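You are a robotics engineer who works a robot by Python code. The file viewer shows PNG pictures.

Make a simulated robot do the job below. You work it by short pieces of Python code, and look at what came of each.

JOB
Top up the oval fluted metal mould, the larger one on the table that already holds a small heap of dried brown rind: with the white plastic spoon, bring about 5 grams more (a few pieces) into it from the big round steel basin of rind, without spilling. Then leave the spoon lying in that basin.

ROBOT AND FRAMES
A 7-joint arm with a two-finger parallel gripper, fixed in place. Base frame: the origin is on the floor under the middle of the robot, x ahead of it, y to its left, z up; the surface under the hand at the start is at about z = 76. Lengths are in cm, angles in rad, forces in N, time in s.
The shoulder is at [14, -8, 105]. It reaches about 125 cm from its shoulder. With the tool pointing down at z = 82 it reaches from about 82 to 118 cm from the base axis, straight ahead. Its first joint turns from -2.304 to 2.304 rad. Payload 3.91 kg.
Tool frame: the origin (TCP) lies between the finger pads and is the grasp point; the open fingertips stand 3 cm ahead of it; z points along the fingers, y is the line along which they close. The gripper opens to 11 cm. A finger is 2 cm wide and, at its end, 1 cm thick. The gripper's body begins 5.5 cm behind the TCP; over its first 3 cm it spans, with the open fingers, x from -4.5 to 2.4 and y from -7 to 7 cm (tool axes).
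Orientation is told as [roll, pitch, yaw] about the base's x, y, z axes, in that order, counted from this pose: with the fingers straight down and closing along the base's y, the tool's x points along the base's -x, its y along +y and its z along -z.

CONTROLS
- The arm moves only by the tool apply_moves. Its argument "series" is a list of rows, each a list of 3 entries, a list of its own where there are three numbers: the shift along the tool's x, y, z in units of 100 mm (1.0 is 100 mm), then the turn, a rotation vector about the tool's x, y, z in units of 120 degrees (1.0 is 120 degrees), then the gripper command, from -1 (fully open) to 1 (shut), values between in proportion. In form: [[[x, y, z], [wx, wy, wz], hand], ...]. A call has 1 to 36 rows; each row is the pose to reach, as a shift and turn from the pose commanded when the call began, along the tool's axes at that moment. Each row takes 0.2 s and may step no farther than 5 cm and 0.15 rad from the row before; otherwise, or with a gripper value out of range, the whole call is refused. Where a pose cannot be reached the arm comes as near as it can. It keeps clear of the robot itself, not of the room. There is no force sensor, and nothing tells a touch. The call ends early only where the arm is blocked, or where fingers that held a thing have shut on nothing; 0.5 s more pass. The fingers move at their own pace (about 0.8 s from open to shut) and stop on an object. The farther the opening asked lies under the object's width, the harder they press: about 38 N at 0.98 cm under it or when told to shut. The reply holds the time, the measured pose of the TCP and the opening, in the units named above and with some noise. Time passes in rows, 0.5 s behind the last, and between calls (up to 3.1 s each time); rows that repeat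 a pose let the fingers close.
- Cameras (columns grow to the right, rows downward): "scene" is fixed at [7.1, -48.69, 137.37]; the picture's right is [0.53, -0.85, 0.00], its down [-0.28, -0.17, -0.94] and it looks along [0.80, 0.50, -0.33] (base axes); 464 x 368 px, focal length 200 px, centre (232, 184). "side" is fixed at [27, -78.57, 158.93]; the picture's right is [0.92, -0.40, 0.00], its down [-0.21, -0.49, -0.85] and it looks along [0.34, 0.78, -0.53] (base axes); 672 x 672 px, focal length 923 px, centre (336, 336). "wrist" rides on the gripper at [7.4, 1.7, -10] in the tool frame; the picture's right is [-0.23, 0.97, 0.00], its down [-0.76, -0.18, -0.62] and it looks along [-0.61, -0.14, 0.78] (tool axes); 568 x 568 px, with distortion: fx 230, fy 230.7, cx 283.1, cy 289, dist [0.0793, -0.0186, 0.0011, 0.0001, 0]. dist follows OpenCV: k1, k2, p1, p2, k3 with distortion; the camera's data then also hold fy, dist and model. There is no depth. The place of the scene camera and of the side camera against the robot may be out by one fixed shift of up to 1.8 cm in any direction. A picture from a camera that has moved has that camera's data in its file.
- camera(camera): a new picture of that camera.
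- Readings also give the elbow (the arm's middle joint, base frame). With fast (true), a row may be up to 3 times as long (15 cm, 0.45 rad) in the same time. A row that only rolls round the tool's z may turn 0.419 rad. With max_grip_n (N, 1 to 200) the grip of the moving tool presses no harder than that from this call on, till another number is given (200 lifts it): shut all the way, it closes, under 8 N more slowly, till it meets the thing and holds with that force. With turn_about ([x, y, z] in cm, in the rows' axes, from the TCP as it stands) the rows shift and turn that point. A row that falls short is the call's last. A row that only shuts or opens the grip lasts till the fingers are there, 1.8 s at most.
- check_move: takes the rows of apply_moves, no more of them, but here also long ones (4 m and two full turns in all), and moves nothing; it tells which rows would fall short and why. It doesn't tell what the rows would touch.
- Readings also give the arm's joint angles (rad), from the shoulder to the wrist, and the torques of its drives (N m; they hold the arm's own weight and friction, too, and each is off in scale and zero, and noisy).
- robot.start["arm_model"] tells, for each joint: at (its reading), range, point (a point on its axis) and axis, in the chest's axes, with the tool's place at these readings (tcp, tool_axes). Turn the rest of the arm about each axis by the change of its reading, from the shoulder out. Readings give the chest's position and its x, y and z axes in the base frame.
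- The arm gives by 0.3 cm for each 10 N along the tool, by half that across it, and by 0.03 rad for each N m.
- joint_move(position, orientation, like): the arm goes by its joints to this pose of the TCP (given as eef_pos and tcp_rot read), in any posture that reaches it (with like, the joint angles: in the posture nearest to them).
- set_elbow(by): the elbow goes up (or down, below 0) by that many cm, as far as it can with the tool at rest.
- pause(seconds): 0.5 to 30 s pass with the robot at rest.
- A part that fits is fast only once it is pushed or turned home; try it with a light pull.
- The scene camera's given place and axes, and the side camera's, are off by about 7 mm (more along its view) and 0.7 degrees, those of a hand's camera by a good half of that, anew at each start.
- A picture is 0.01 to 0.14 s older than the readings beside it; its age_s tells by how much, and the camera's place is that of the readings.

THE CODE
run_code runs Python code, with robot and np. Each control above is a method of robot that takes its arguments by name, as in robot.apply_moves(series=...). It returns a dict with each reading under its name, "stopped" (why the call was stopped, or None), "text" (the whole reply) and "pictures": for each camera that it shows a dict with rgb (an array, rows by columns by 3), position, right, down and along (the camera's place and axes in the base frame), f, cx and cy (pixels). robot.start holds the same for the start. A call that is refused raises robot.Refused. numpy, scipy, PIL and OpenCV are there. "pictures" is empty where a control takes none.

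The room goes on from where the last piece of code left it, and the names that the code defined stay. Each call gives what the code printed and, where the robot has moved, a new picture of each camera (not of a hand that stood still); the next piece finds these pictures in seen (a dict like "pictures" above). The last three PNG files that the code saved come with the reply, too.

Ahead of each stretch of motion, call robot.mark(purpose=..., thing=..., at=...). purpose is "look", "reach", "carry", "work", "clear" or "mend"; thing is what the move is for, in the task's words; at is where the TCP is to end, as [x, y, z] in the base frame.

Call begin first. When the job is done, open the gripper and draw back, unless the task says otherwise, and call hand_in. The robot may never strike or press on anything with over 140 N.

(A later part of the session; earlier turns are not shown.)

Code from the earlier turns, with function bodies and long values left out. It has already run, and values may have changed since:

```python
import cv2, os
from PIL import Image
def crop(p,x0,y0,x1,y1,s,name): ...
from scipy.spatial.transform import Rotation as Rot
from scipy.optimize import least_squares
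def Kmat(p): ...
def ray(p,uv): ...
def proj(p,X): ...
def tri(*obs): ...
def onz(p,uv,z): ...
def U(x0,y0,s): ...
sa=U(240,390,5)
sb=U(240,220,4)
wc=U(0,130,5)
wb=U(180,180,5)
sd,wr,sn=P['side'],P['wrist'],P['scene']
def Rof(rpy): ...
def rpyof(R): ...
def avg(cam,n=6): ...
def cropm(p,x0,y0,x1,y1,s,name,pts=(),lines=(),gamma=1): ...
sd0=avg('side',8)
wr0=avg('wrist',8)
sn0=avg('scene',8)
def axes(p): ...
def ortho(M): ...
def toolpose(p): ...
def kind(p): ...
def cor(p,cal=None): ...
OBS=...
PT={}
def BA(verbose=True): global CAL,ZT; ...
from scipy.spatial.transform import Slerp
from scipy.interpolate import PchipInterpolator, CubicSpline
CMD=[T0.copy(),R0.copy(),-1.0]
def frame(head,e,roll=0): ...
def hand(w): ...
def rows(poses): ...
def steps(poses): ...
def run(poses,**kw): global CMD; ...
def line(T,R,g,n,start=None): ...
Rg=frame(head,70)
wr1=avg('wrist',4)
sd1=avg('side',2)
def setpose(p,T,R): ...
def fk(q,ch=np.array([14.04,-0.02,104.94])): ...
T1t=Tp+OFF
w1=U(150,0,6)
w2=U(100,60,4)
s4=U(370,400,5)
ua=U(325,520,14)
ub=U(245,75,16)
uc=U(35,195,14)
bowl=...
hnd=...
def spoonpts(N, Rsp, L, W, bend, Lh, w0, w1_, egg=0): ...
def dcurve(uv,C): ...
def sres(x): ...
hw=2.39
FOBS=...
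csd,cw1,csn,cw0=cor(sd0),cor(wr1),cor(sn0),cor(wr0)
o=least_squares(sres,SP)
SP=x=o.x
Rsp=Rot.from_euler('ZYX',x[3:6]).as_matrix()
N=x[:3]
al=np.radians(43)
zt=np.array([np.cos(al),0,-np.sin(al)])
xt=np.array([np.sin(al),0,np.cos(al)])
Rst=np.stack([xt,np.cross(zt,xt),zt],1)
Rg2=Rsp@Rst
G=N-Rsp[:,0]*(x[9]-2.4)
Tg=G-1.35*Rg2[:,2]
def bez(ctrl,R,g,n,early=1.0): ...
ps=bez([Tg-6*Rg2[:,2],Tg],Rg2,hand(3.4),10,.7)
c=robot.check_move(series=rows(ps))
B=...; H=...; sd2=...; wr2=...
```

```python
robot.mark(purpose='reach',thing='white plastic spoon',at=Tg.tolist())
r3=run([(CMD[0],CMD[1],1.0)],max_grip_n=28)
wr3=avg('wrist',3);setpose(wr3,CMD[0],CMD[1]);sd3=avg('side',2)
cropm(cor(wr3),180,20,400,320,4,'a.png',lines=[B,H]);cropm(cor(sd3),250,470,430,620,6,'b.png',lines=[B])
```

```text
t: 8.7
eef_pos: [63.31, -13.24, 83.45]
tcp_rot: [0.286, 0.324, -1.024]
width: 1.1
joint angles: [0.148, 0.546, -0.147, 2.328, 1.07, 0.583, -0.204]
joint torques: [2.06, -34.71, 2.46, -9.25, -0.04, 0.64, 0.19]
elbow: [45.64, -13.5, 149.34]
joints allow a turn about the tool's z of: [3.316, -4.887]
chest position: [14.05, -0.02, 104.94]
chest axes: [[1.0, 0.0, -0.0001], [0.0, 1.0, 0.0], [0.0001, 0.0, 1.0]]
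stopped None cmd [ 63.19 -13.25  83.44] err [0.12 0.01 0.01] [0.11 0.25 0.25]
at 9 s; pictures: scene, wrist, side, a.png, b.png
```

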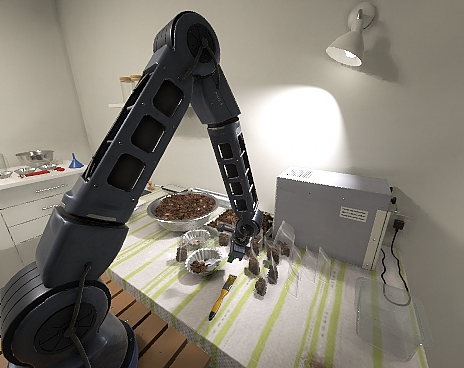

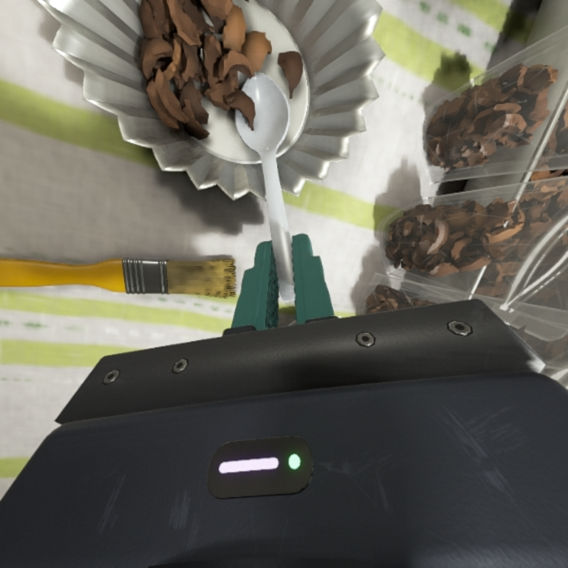

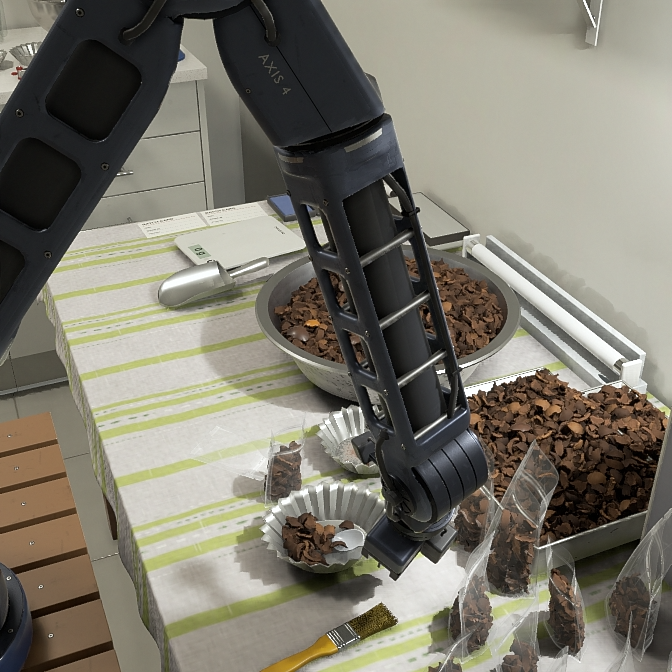

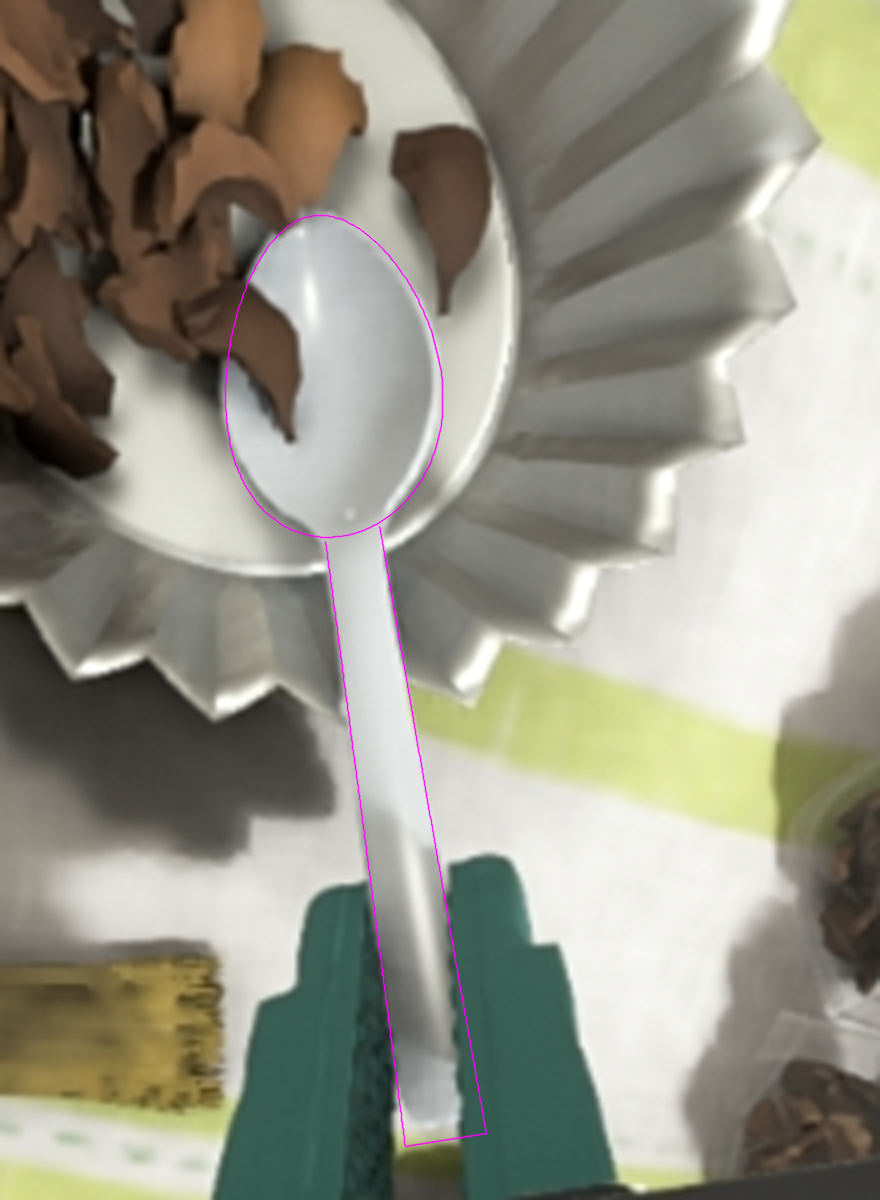

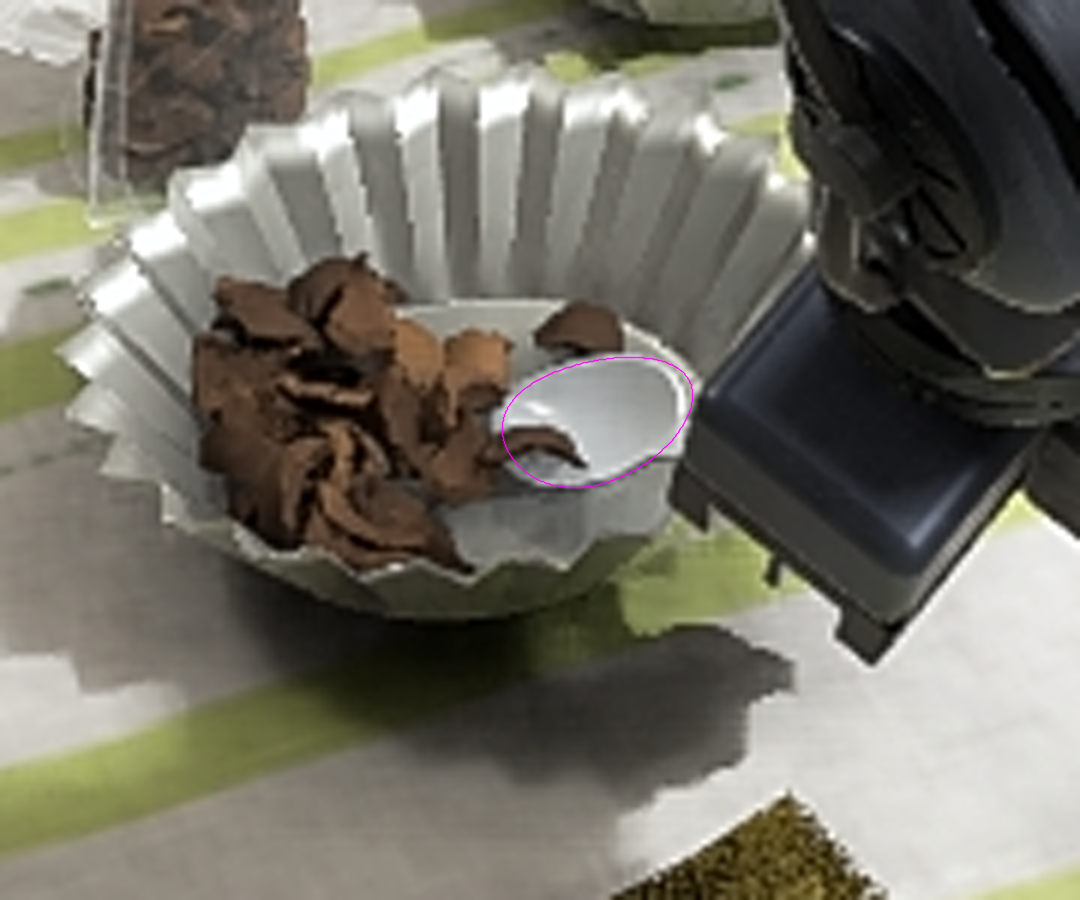

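```python
mo=[(cw1,[w1(*p) for p in [(105,55),(48,210),(37,368),(60,520),(118,658),(200,782),(300,877),(415,947),(523,985),(633,997),(860,932),(958,850),(1038,733),(1092,607),(1125,458),(1125,293),(1080,125)]]),
(csd,[sa(*p) for p in [(100,698),(107,645),(138,600),(190,545),(250,505),(330,470),(410,455),(490,455),(565,465),(640,490),(697,513),(742,550),(768,598),(775,650),(760,705),(730,760),(188,833),(138,792),(105,748)]])]
def ell(x):
    t=np.linspace(0,2*np.pi,200);c,s=np.cos(x[5]),np.sin(x[5]);a=x[3]*np.cos(t);b=x[4]*np.sin(t)
    return np.stack([x[0]+c*a-s*b,x[1]+s*a+c*b,x[2]+0*t],1)
o=least_squares(lambda x:np.concatenate([dcurve(np.array(uv),proj(p,ell(x))) for p,uv in mo]),[58,-2,80,8,7,0]);MO=o.x;print('mould',MO,np.std(o.fun))
bs=[(csd,[sb(*p) for p in [(60,345),(100,255),(200,180),(400,112),(600,95),(800,118),(1000,200),(1100,295),(1123,370),(1080,490),(900,588),(600,632),(300,575),(130,480)]]),
(cw0,[wb(*p) for p in [(130,280),(250,180),(400,115),(530,102),(700,130),(850,210),(950,340),(978,460),(950,600),(110,625),(200,735)]])]
o=least_squares(lambda x:np.concatenate([dcurve(np.array(uv),proj(p,ell([*x,x[3],0]))) for p,uv in bs]),[82,33,86,18]);BS=o.x;print('basin',BS,np.std(o.fun))
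print('bag left',tri((csd,sa(160,200)),(cw0,wc(410,285))),tri((csd,sa(328,115)),(cw0,wc(590,420))))
# spoon in the tool
Tg,Rg2=CMD[0].copy(),CMD[1].copy()
Nt=Rg2.T@(N-Tg);Rts=Rg2.T@Rsp;TIPt=Nt+Rts[:,0]*SP[6];print(Nt,TIPt)
# size of the lone piece
cw2=cor(wr2);u2=U(180,20,4)
q=[onz(cw2,u2(*p),76.8) for p in [(398,130),(470,122),(495,175),(483,235),(455,285),(445,312),(438,260),(420,205),(393,165)]]
q=np.array(q);print(q,cv2.contourArea(q[:,:2].astype(np.float32)))
```

```text
mould [58.67 -2.7  79.97  8.31  7.25 -0.01] 0.7259693940352228
basin [83.64 32.6  86.07 20.53] 0.6834321604923728
bag left (array([54.84,  6.74, 88.33]), [0.37, 0.37]) (array([59.92,  8.77, 87.88]), [0.53, 0.53])
[4.86 0.   6.56] [ 8.58  0.   10.55]
[[61.12 -0.64 76.8 ]
 [62.19 -0.17 76.8 ]
 [62.74 -0.65 76.8 ]
 [62.75 -1.42 76.8 ]
 [62.46 -2.18 76.8 ]
 [62.38 -2.58 76.8 ]
 [62.11 -1.96 76.8 ]
 [61.66 -1.39 76.8 ]
 [61.13 -1.06 76.8 ]] 2.077073496869872
at 9 s; pictures: none, as the robot has not moved
```

```python
def sp2tool(tip,head,slope,roll):
    Rs_=Rot.from_euler('ZYX',np.radians([head,slope,roll])).as_matrix();R=Rs_@Rts.T
    return np.array(tip)-R@TIPt,R
def spnow():
    T,R=CMD[:2];return np.r_[T+R@TIPt,np.degrees(Rot.from_matrix(R@Rts).as_euler('ZYX'))]
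def spath(keys,g=1.0):
    # keys: (rows from the one before, [tip xyz, head, slope, roll]); starts and ends at rest
    K=np.array([spnow()]+[k for n,k in keys],float);t=np.r_[0,np.cumsum([n for n,k in keys])]
    f=PchipInterpolator(np.r_[-1,t,t[-1]+1],np.vstack([K[0],K,K[-1]]))
    return [(*sp2tool(v[:3],*v[3:]),g) for v in f(np.arange(1,t[-1]+1))]
def spoon_now():
    T,R=CMD[:2];return spoonpts(T+R@Nt,R@Rts,*SP[6:13])
def snap(n=3):
    w=avg('wrist',n);setpose(w,CMD[0],CMD[1]);return w,avg('side',2)
print(spnow())
ps=spath([(11,[60.2,-2.4,79.8,102,56,-30])]);print(steps(ps),ps[-1][0])
c=robot.check_move(series=rows(ps));print(c['text'])
if 'every row' in c['text']:
    robot.mark(purpose='carry',thing='white plastic spoon',at=ps[-1][0].tolist())
    r4=run(ps);wr4,sd4=snap()
    cropm(cor(wr4),120,0,400,320,4,'a.png',lines=spoon_now());cropm(cor(sd4),250,450,430,600,6,'b.png',lines=spoon_now())
```

```text
[ 59.91  -2.    76.54 107.63  26.79 -17.63]
(np.float64(1.2612423741310166), 0.07298408177914859) [61.19 -9.27 91.49]
every row is in reach
t: 11.7
eef_pos: [61.21, -9.27, 91.51]
tcp_rot: [0.288, -0.214, -0.978]
width: 1.1
joint angles: [0.056, 0.265, 0.033, 2.52, 1.314, -0.01, -0.394]
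joint torques: [1.42, -23.79, 3.54, -10.66, -0.23, 0.02, 0.21]
elbow: [32.79, -8.86, 156.01]
joints allow a turn about the tool's z of: [4.887, -6.283]
chest position: [14.04, -0.02, 104.94]
chest axes: [[1.0, 0.0, 0.0], [0.0, 1.0, 0.0], [0.0, 0.0, 1.0]]
stopped None cmd [61.19 -9.27 91.49] err [ 0.02 -0.    0.02] [-0.12  0.06 -0.03]
at 12 s; pictures: scene, wrist, side, a.png, b.png
```

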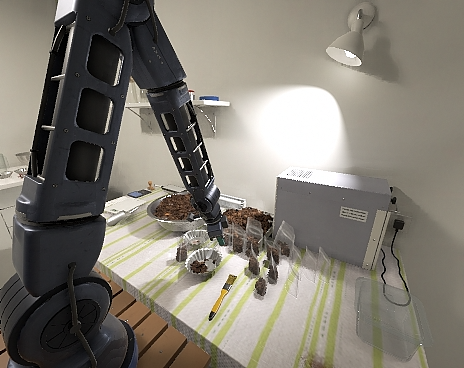

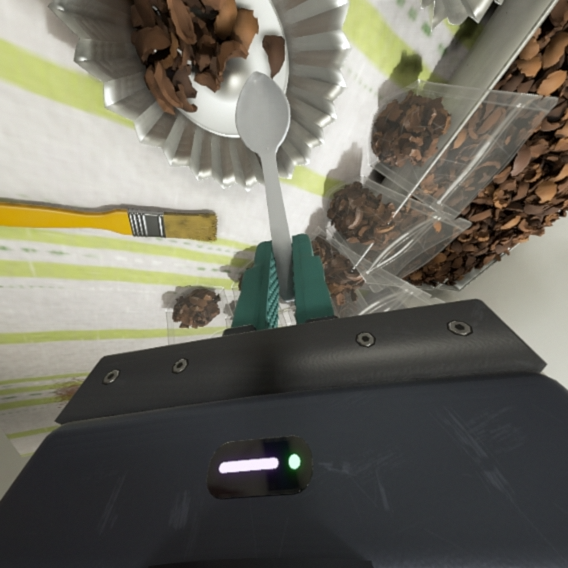

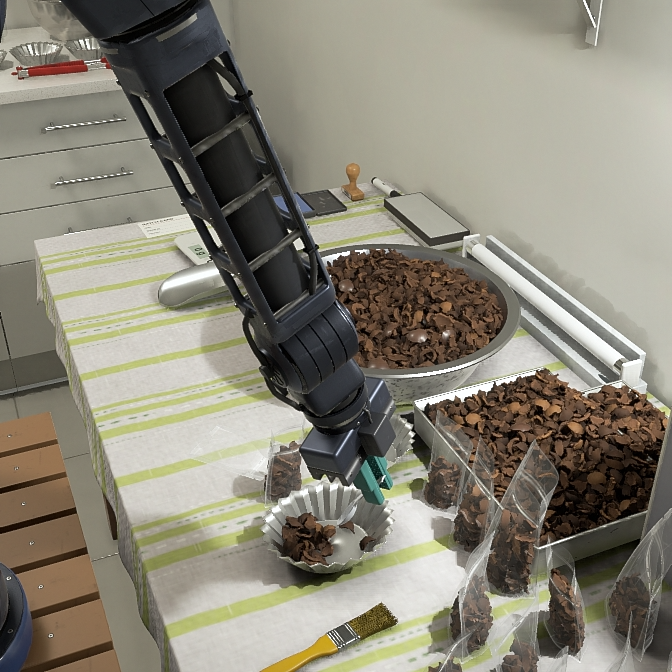

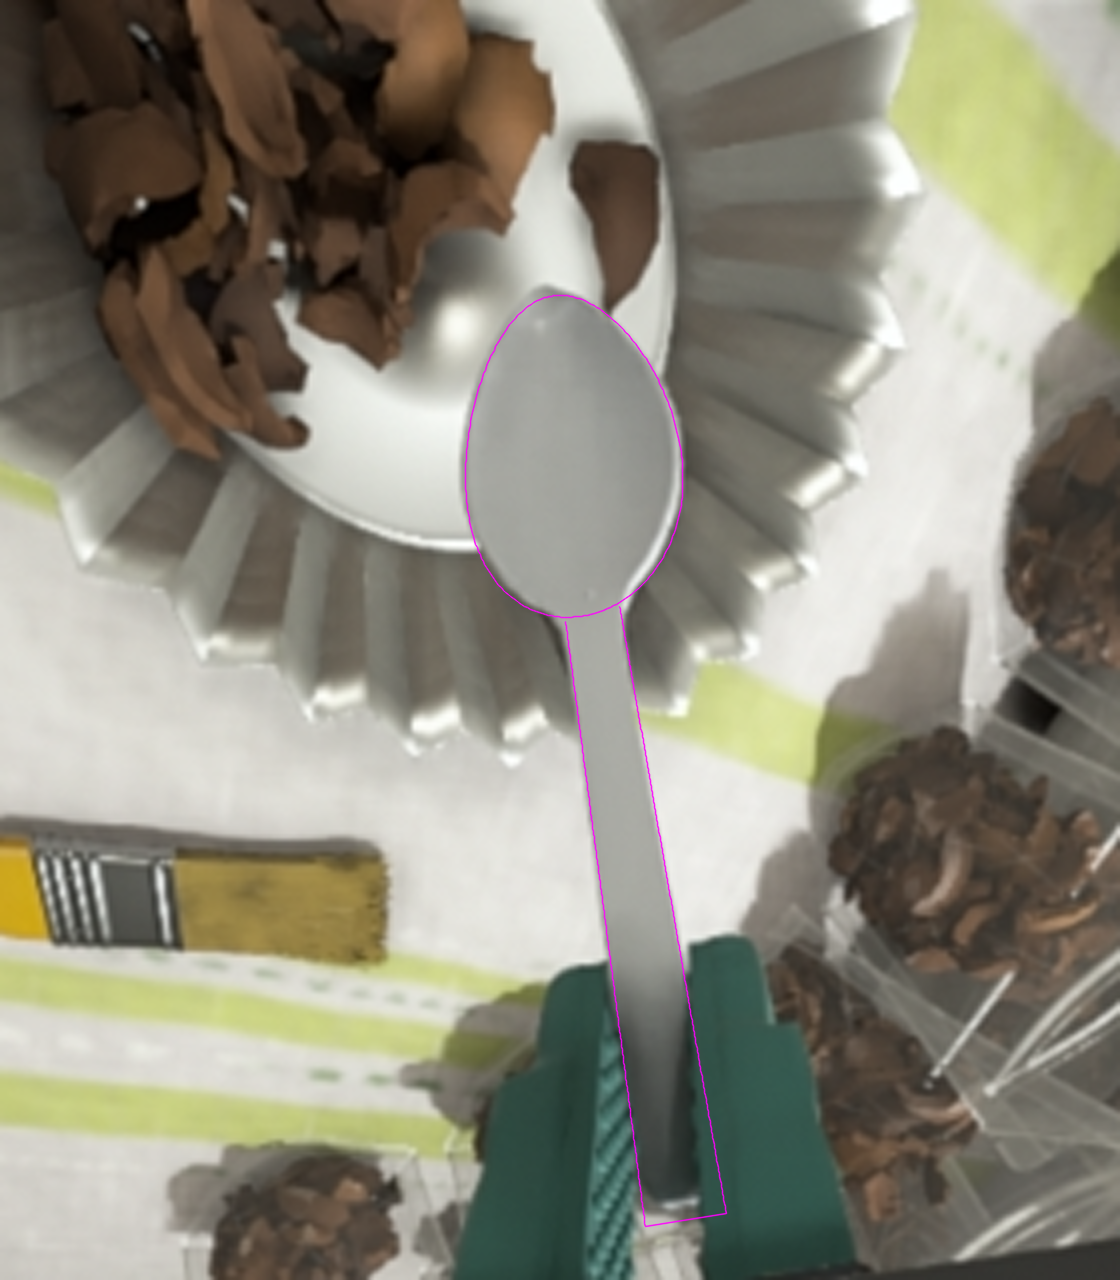

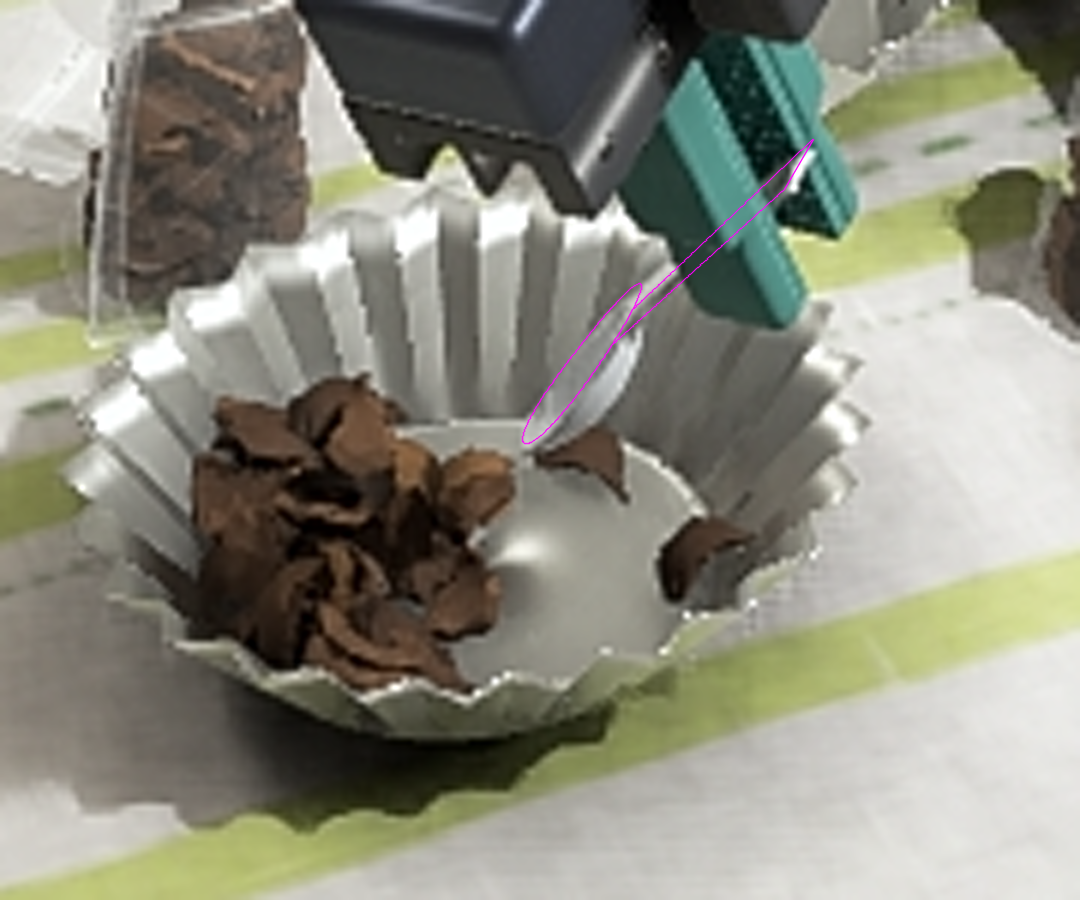

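```python
def dif(a,b,x0,y0,x1,y1,s,name,k=5):
    A=cv2.GaussianBlur(a['rgb'].astype(np.float32),(0,0),.7)[y0:y1,x0:x1];Bb=cv2.GaussianBlur(b['rgb'].astype(np.float32),(0,0),.7)[y0:y1,x0:x1]
    g=np.median(A/(Bb+1));D=np.clip(np.abs(A-g*Bb)*k,0,255).astype(np.uint8)
    Image.fromarray(cv2.resize(D,None,fx=s,fy=s,interpolation=cv2.INTER_CUBIC)).save(name)
sd4=avg('side',8)
dif(sd0,sd4,240,220,540,420,4,'a.png',8);dif(sd0,sd1,240,220,540,420,4,'b.png',8);dif(sd2,sd3,240,220,540,420,4,'c.png',8)
```

```text
at 12 s; pictures: a.png, b.png, c.png
```

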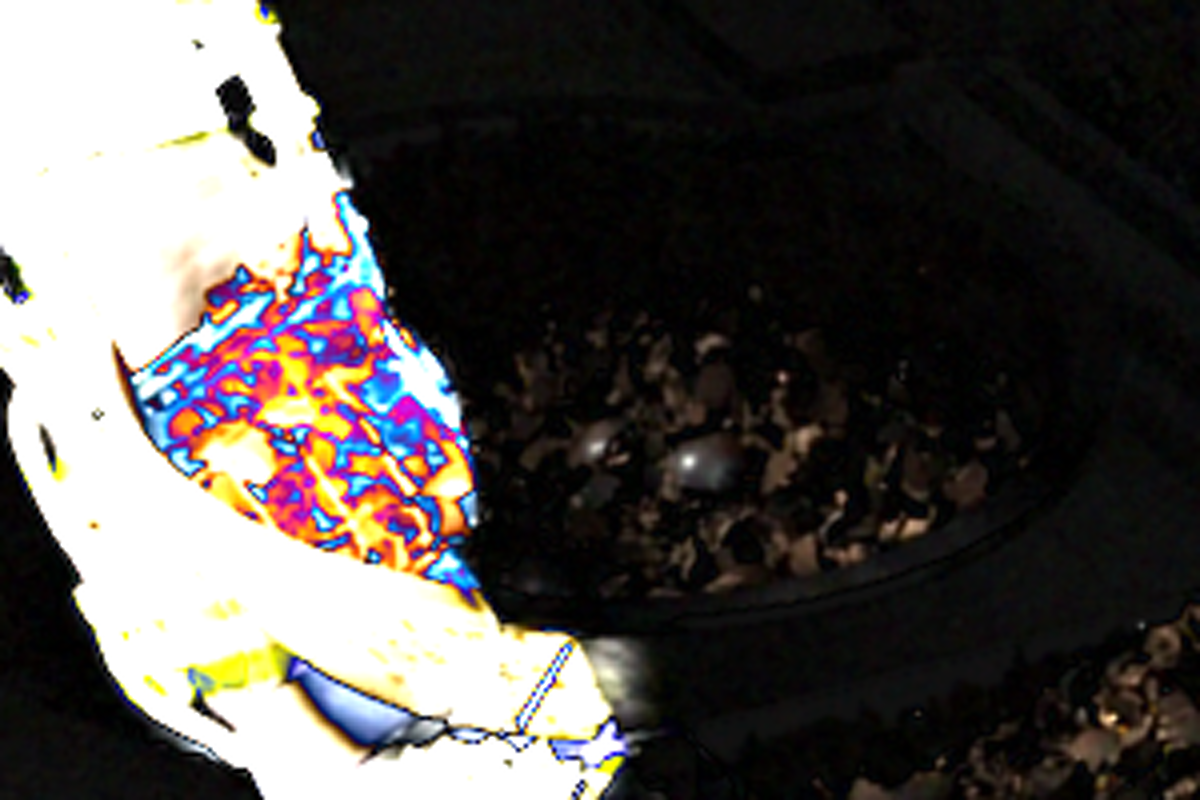

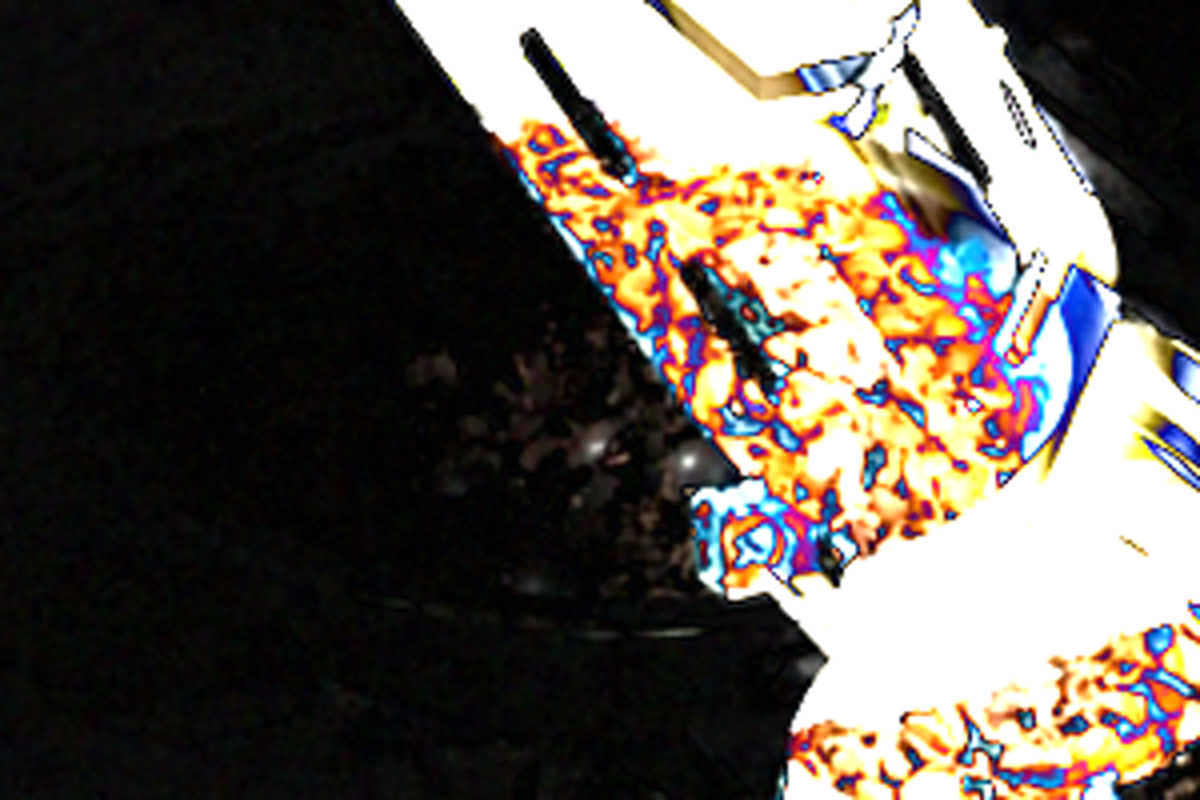

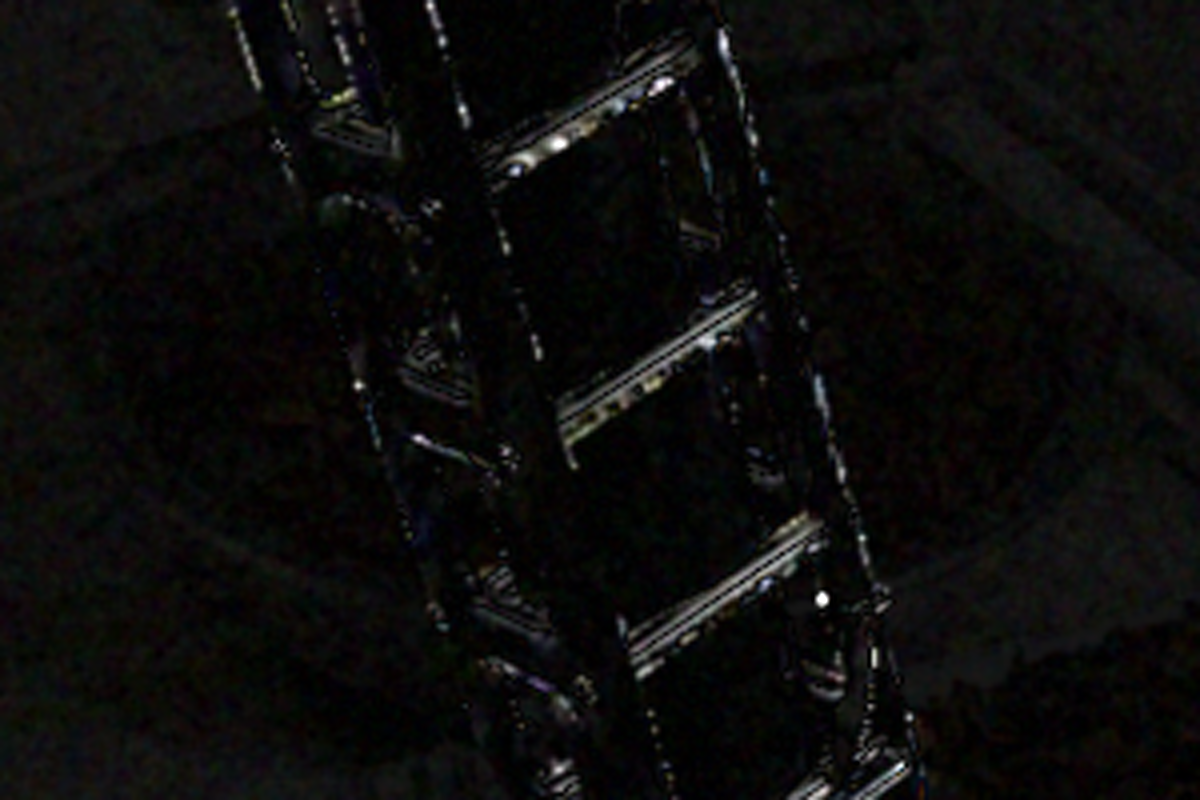

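```python
def sbez(ctrl,ang,n,early=1.0,late=0.0,g=1.0):
    from math import comb
    a=spnow();c=[a[:3]]+[np.array(k,float) for k in ctrl];m=len(c)-1;out=[]
    for i in range(1,n+1):
        s=(1-np.cos(np.pi*i/n))/2;s2=(1-np.cos(np.pi*np.clip((i/n-late)/(early-late),0,1)))/2
        tip=sum(comb(m,k)*s**k*(1-s)**(m-k)*c[k] for k in range(m+1))
        out.append((*sp2tool(tip,*(a[3:]+(np.array(ang)-a[3:])*s2)),g))
    return out
def tips(ps): return np.array([t+r@TIPt for t,r,g in ps])
ps=sbez([[60.5,-2,94],[70,12,97],[81,29,93]],[95,25,0],18,.75);print(steps(ps));print(np.c_[tips(ps),[p[0] for p in ps]])
c=robot.check_move(series=rows(ps));print(c['text'])
if 'every row' in c['text']:
    robot.mark(purpose='carry',thing='white plastic spoon to the big round steel basin',at=ps[-1][0].tolist())
    r5=run(ps);wr5,sd5=snap(6)
    cropm(cor(wr5),0,0,568,330,2.7,'a.png',gamma=.7);cropm(cor(sd5),240,190,540,420,4,'b.png',lines=spoon_now())
```

```text
(np.float64(3.9048208255351686), 0.09460559113234396)
[[ 60.21  -2.39  80.12  61.21  -9.34  91.76]
 [ 60.25  -2.33  81.05  61.28  -9.51  92.55]
 [ 60.38  -2.14  82.5   61.46  -9.7   93.75]
 [ 60.67  -1.72  84.33  61.8   -9.77  95.23]
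 [ 61.2   -0.94  86.36  62.36  -9.56  96.81]
 [ 62.03   0.28  88.42  63.22  -8.93  98.34]
 [ 63.21   2.03  90.33  64.41  -7.78  99.66]
 [ 64.74   4.31  91.96  65.93  -6.05 100.68]
 [ 66.59   7.07  93.22  67.75  -3.78 101.33]
 [ 68.68  10.21  94.08  69.8   -1.04 101.63]
 [ 70.9   13.57  94.53  71.99   2.02 101.61]
 [ 73.15  16.98  94.62  74.21   5.23 101.38]
 [ 75.29  20.24  94.45  76.33   8.39 101.04]
 [ 77.21  23.17  94.11  78.25  11.32 100.68]
 [ 78.81  25.63  93.71  79.85  13.77 100.27]
 [ 80.01  27.47  93.34  81.05  15.61  99.91]
 [ 80.75  28.61  93.09  81.79  16.76  99.66]
 [ 81.    29.    93.    82.04  17.14  99.57]]
every row is in reach
t: 15.7
eef_pos: [82.06, 17.08, 99.47]
tcp_rot: [0.004, 0.378, -1.48]
width: 1.1
joint angles: [-0.735, 0.625, -0.658, 1.787, 0.913, 1.025, 1.089]
joint torques: [1.87, -41.47, -2.85, -15.34, 0.23, 0.29, 0.19]
elbow: [41.39, 12.99, 146.47]
joints allow a turn about the tool's z of: [2.094, -5.585]
chest position: [14.05, -0.02, 104.94]
chest axes: [[1.0, 0.0, -0.0001], [0.0, 1.0, 0.0], [0.0001, 0.0, 1.0]]
stopped None cmd [82.04 17.14 99.57] err [ 0.02 -0.06 -0.1 ] [-0.32 -0.24  0.12]
at 16 s; pictures: scene, wrist, side, a.png, b.png
```

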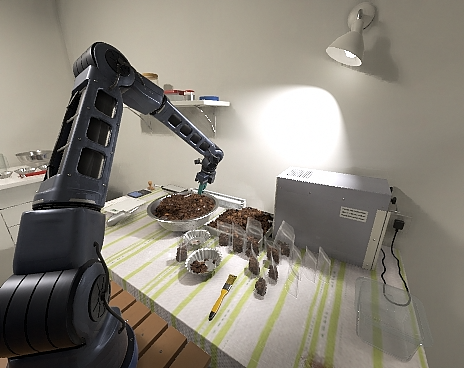

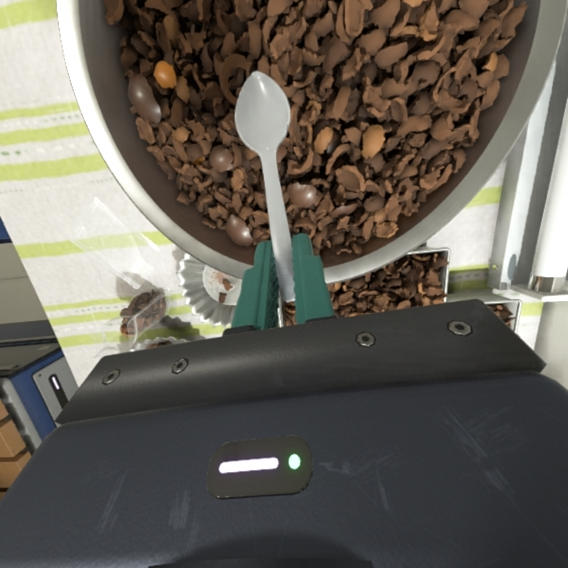

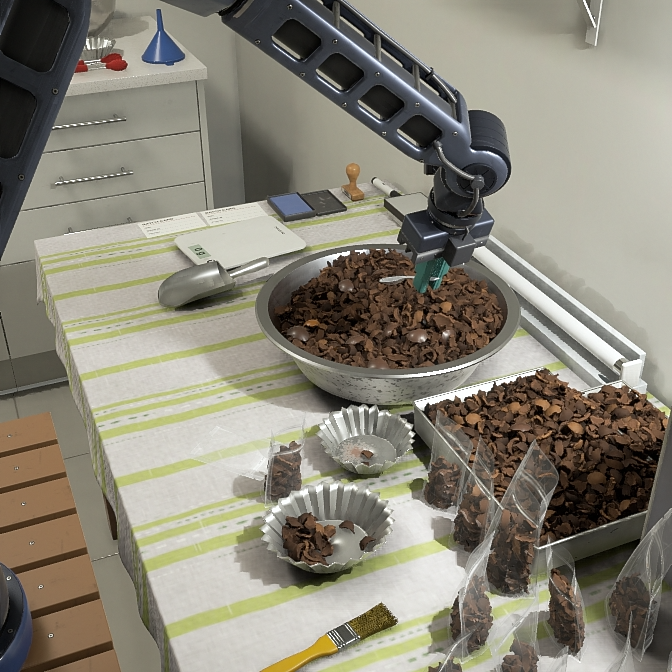

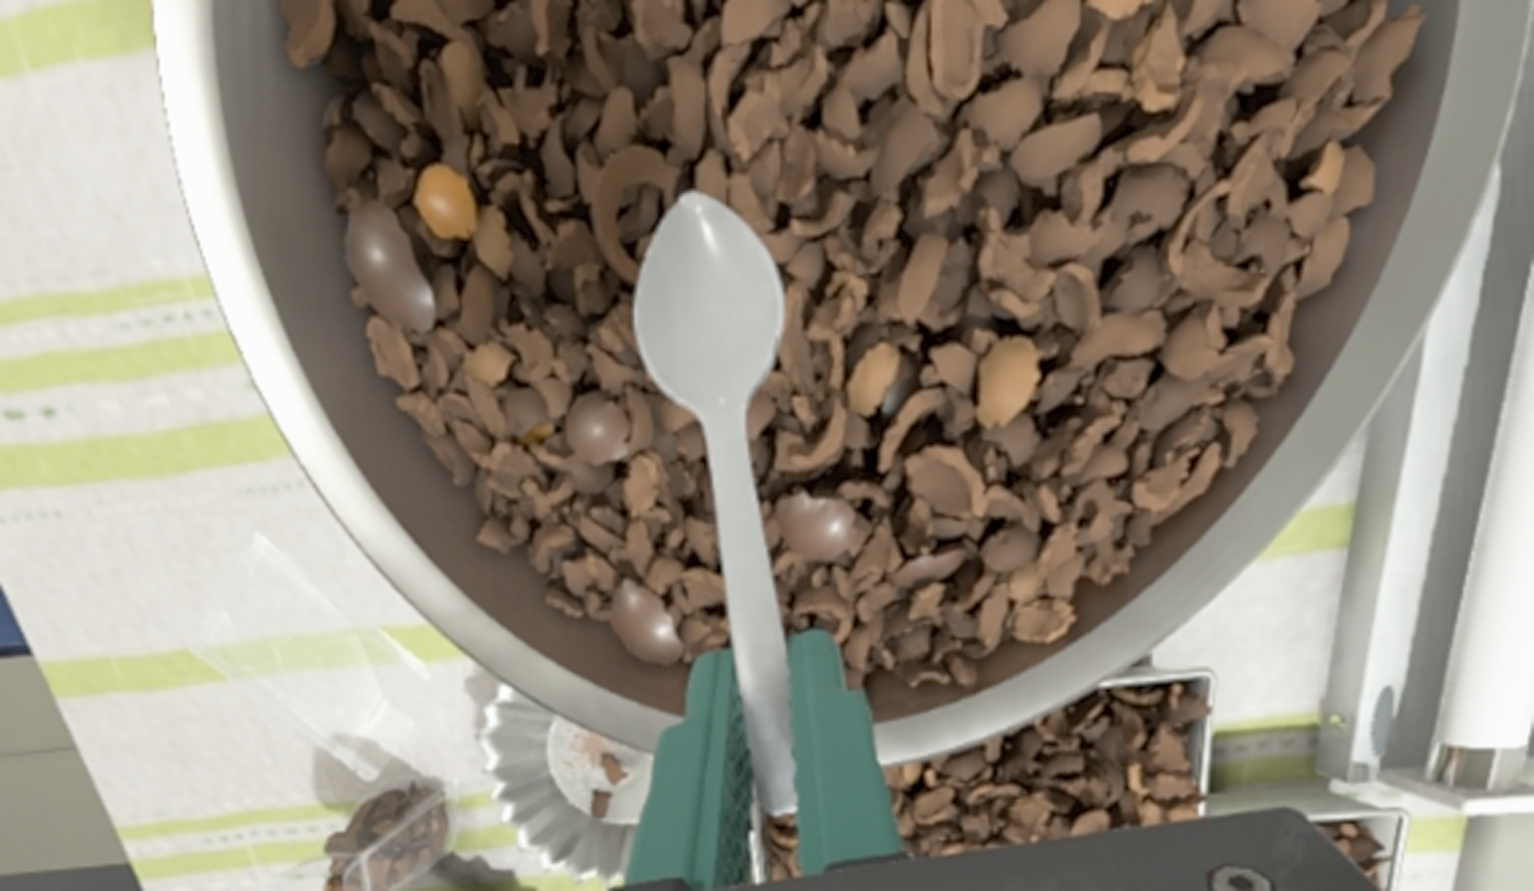

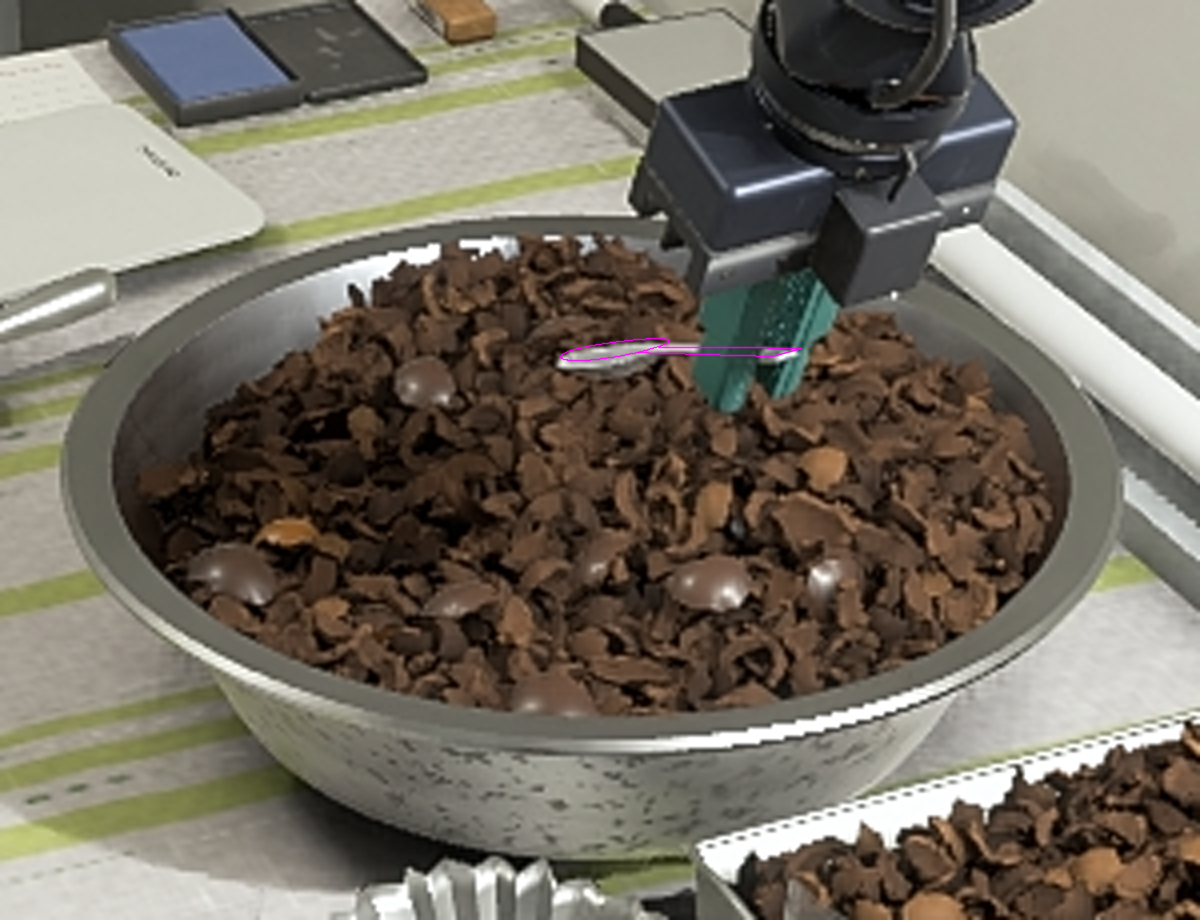

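```python
cw5=cor(wr5)
def samp(p,X):
    sh=X.shape[:-1];uv=proj(p,X.reshape(-1,3)).reshape(*sh,2).astype(np.float32)
    return cv2.remap(p['rgb'].astype(np.float32),uv[...,0],uv[...,1],cv2.INTER_CUBIC),uv
res=.125
xs=np.arange(65,103,res);ys=np.arange(52,14,-res);XX,YY=np.meshgrid(xs,ys)
def feat(I):
    g=np.log(I[...,0].clip(0)+15);g=cv2.GaussianBlur(g,(0,0),1.2);return g-cv2.GaussianBlur(g,(0,0),8)
def sweep(views,pairs,zs,sg=9):
    out=[]
    for z in zs:
        F=[feat(samp(p,np.stack([XX,YY,z+0*XX],-1))[0]) for p in views];G_=lambda a:cv2.GaussianBlur(a,(0,0),sg)
        out.append(np.mean([G_(F[i]*F[j])/np.sqrt(G_(F[i]**2)*G_(F[j]**2)+1e-6) for i,j in pairs],0))
    out=np.array(out);return zs[out.argmax(0)],out.max(0)
zs=np.arange(81,90,.2)
HM,SC=sweep([cw0,cw5,csd],[(0,1),(1,2),(0,2)],zs)
print('     ',' '.join('%5d'%x for x in range(70,100,2)))
for y in range(48,16,-2): print(y,'  ',' '.join('%5.1f'%HM[int((52-y)/res),int((x-65)/res)] for x in range(70,100,2)))
cropm(cw5,270,0,520,200,6,'a.png',gamma=.7);cropm(cw5,100,0,350,200,6,'b.png',gamma=.6)
from scipy.ndimage import median_filter
HS=cv2.GaussianBlur(cv2.resize(median_filter(HM[::4,::4],11),HM.shape[::-1]),(0,0),8)
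O=[samp(p,np.stack([XX,YY,HS],-1))[0] for p in (cw0,cw5)]
Image.fromarray(cv2.resize((255*(np.hstack(O).clip(0,255)/255)**.7).astype(np.uint8),None,fx=2.7,fy=2.7,interpolation=cv2.INTER_CUBIC)).save('c.png')
```

```text
70    72    74    76    78    80    82    84    86    88    90    92    94    96    98
48     84.0  87.8  87.6  87.6  89.2  85.6  89.8  89.8  89.8  85.0  82.8  88.2  82.2  82.2  84.4
46     87.8  87.8  88.0  82.4  82.2  85.4  86.2  89.8  89.8  87.6  86.6  86.6  86.0  82.2  88.4
44     86.2  82.8  84.4  84.4  84.8  89.4  89.4  86.6  89.6  84.8  84.6  86.2  86.2  86.2  88.8
42     82.6  85.0  84.4  84.4  86.0  89.4  89.4  86.6  87.8  87.8  87.4  87.2  86.2  89.8  89.8
40     84.4  84.4  84.4  85.6  85.6  85.8  86.2  86.4  87.8  82.6  87.4  89.2  86.2  85.6  85.4
38     84.4  84.4  84.4  85.6  85.6  85.8  84.6  85.0  87.4  82.8  84.6  88.0  84.6  85.6  85.6
36     84.4  84.6  84.6  84.4  85.6  85.8  86.8  85.4  85.2  88.2  84.4  83.6  83.6  83.8  82.0
34     84.6  84.6  84.4  85.0  85.0  84.8  86.6  86.8  87.6  88.2  88.4  83.4  87.6  88.2  81.6
32     84.8  84.6  84.4  85.0  84.8  84.8  86.6  86.8  87.8  88.2  88.2  88.2  88.2  85.8  88.2
30     84.0  84.2  84.4  85.0  85.0  85.2  86.4  86.4  88.0  88.2  88.2  88.2  88.2  82.8  88.2
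28     84.0  84.2  84.4  84.8  85.0  85.2  83.2  86.8  88.0  88.0  88.2  88.0  87.8  87.6  87.2
26     81.4  84.0  85.0  85.0  85.0  86.0  86.0  86.6  87.2  88.0  88.0  88.0  87.6  89.8  89.8
24     81.6  84.0  84.2  84.4  84.8  86.0  86.2  86.4  86.2  88.0  88.0  87.8  87.8  84.0  81.0
22     86.0  84.2  84.2  84.4  84.6  84.8  85.8  86.0  86.2  87.0  87.0  87.8  84.0  84.2  85.4
20     86.0  86.0  84.2  84.4  84.2  84.2  85.8  85.8  86.0  86.8  86.8  87.0  86.6  85.6  85.6
18     85.4  86.0  84.4  84.4  84.4  86.6  85.8  85.0  85.6  86.6  86.2  86.2  86.0  85.8  83.0
at 16 s; pictures: a.png, b.png, c.png
```

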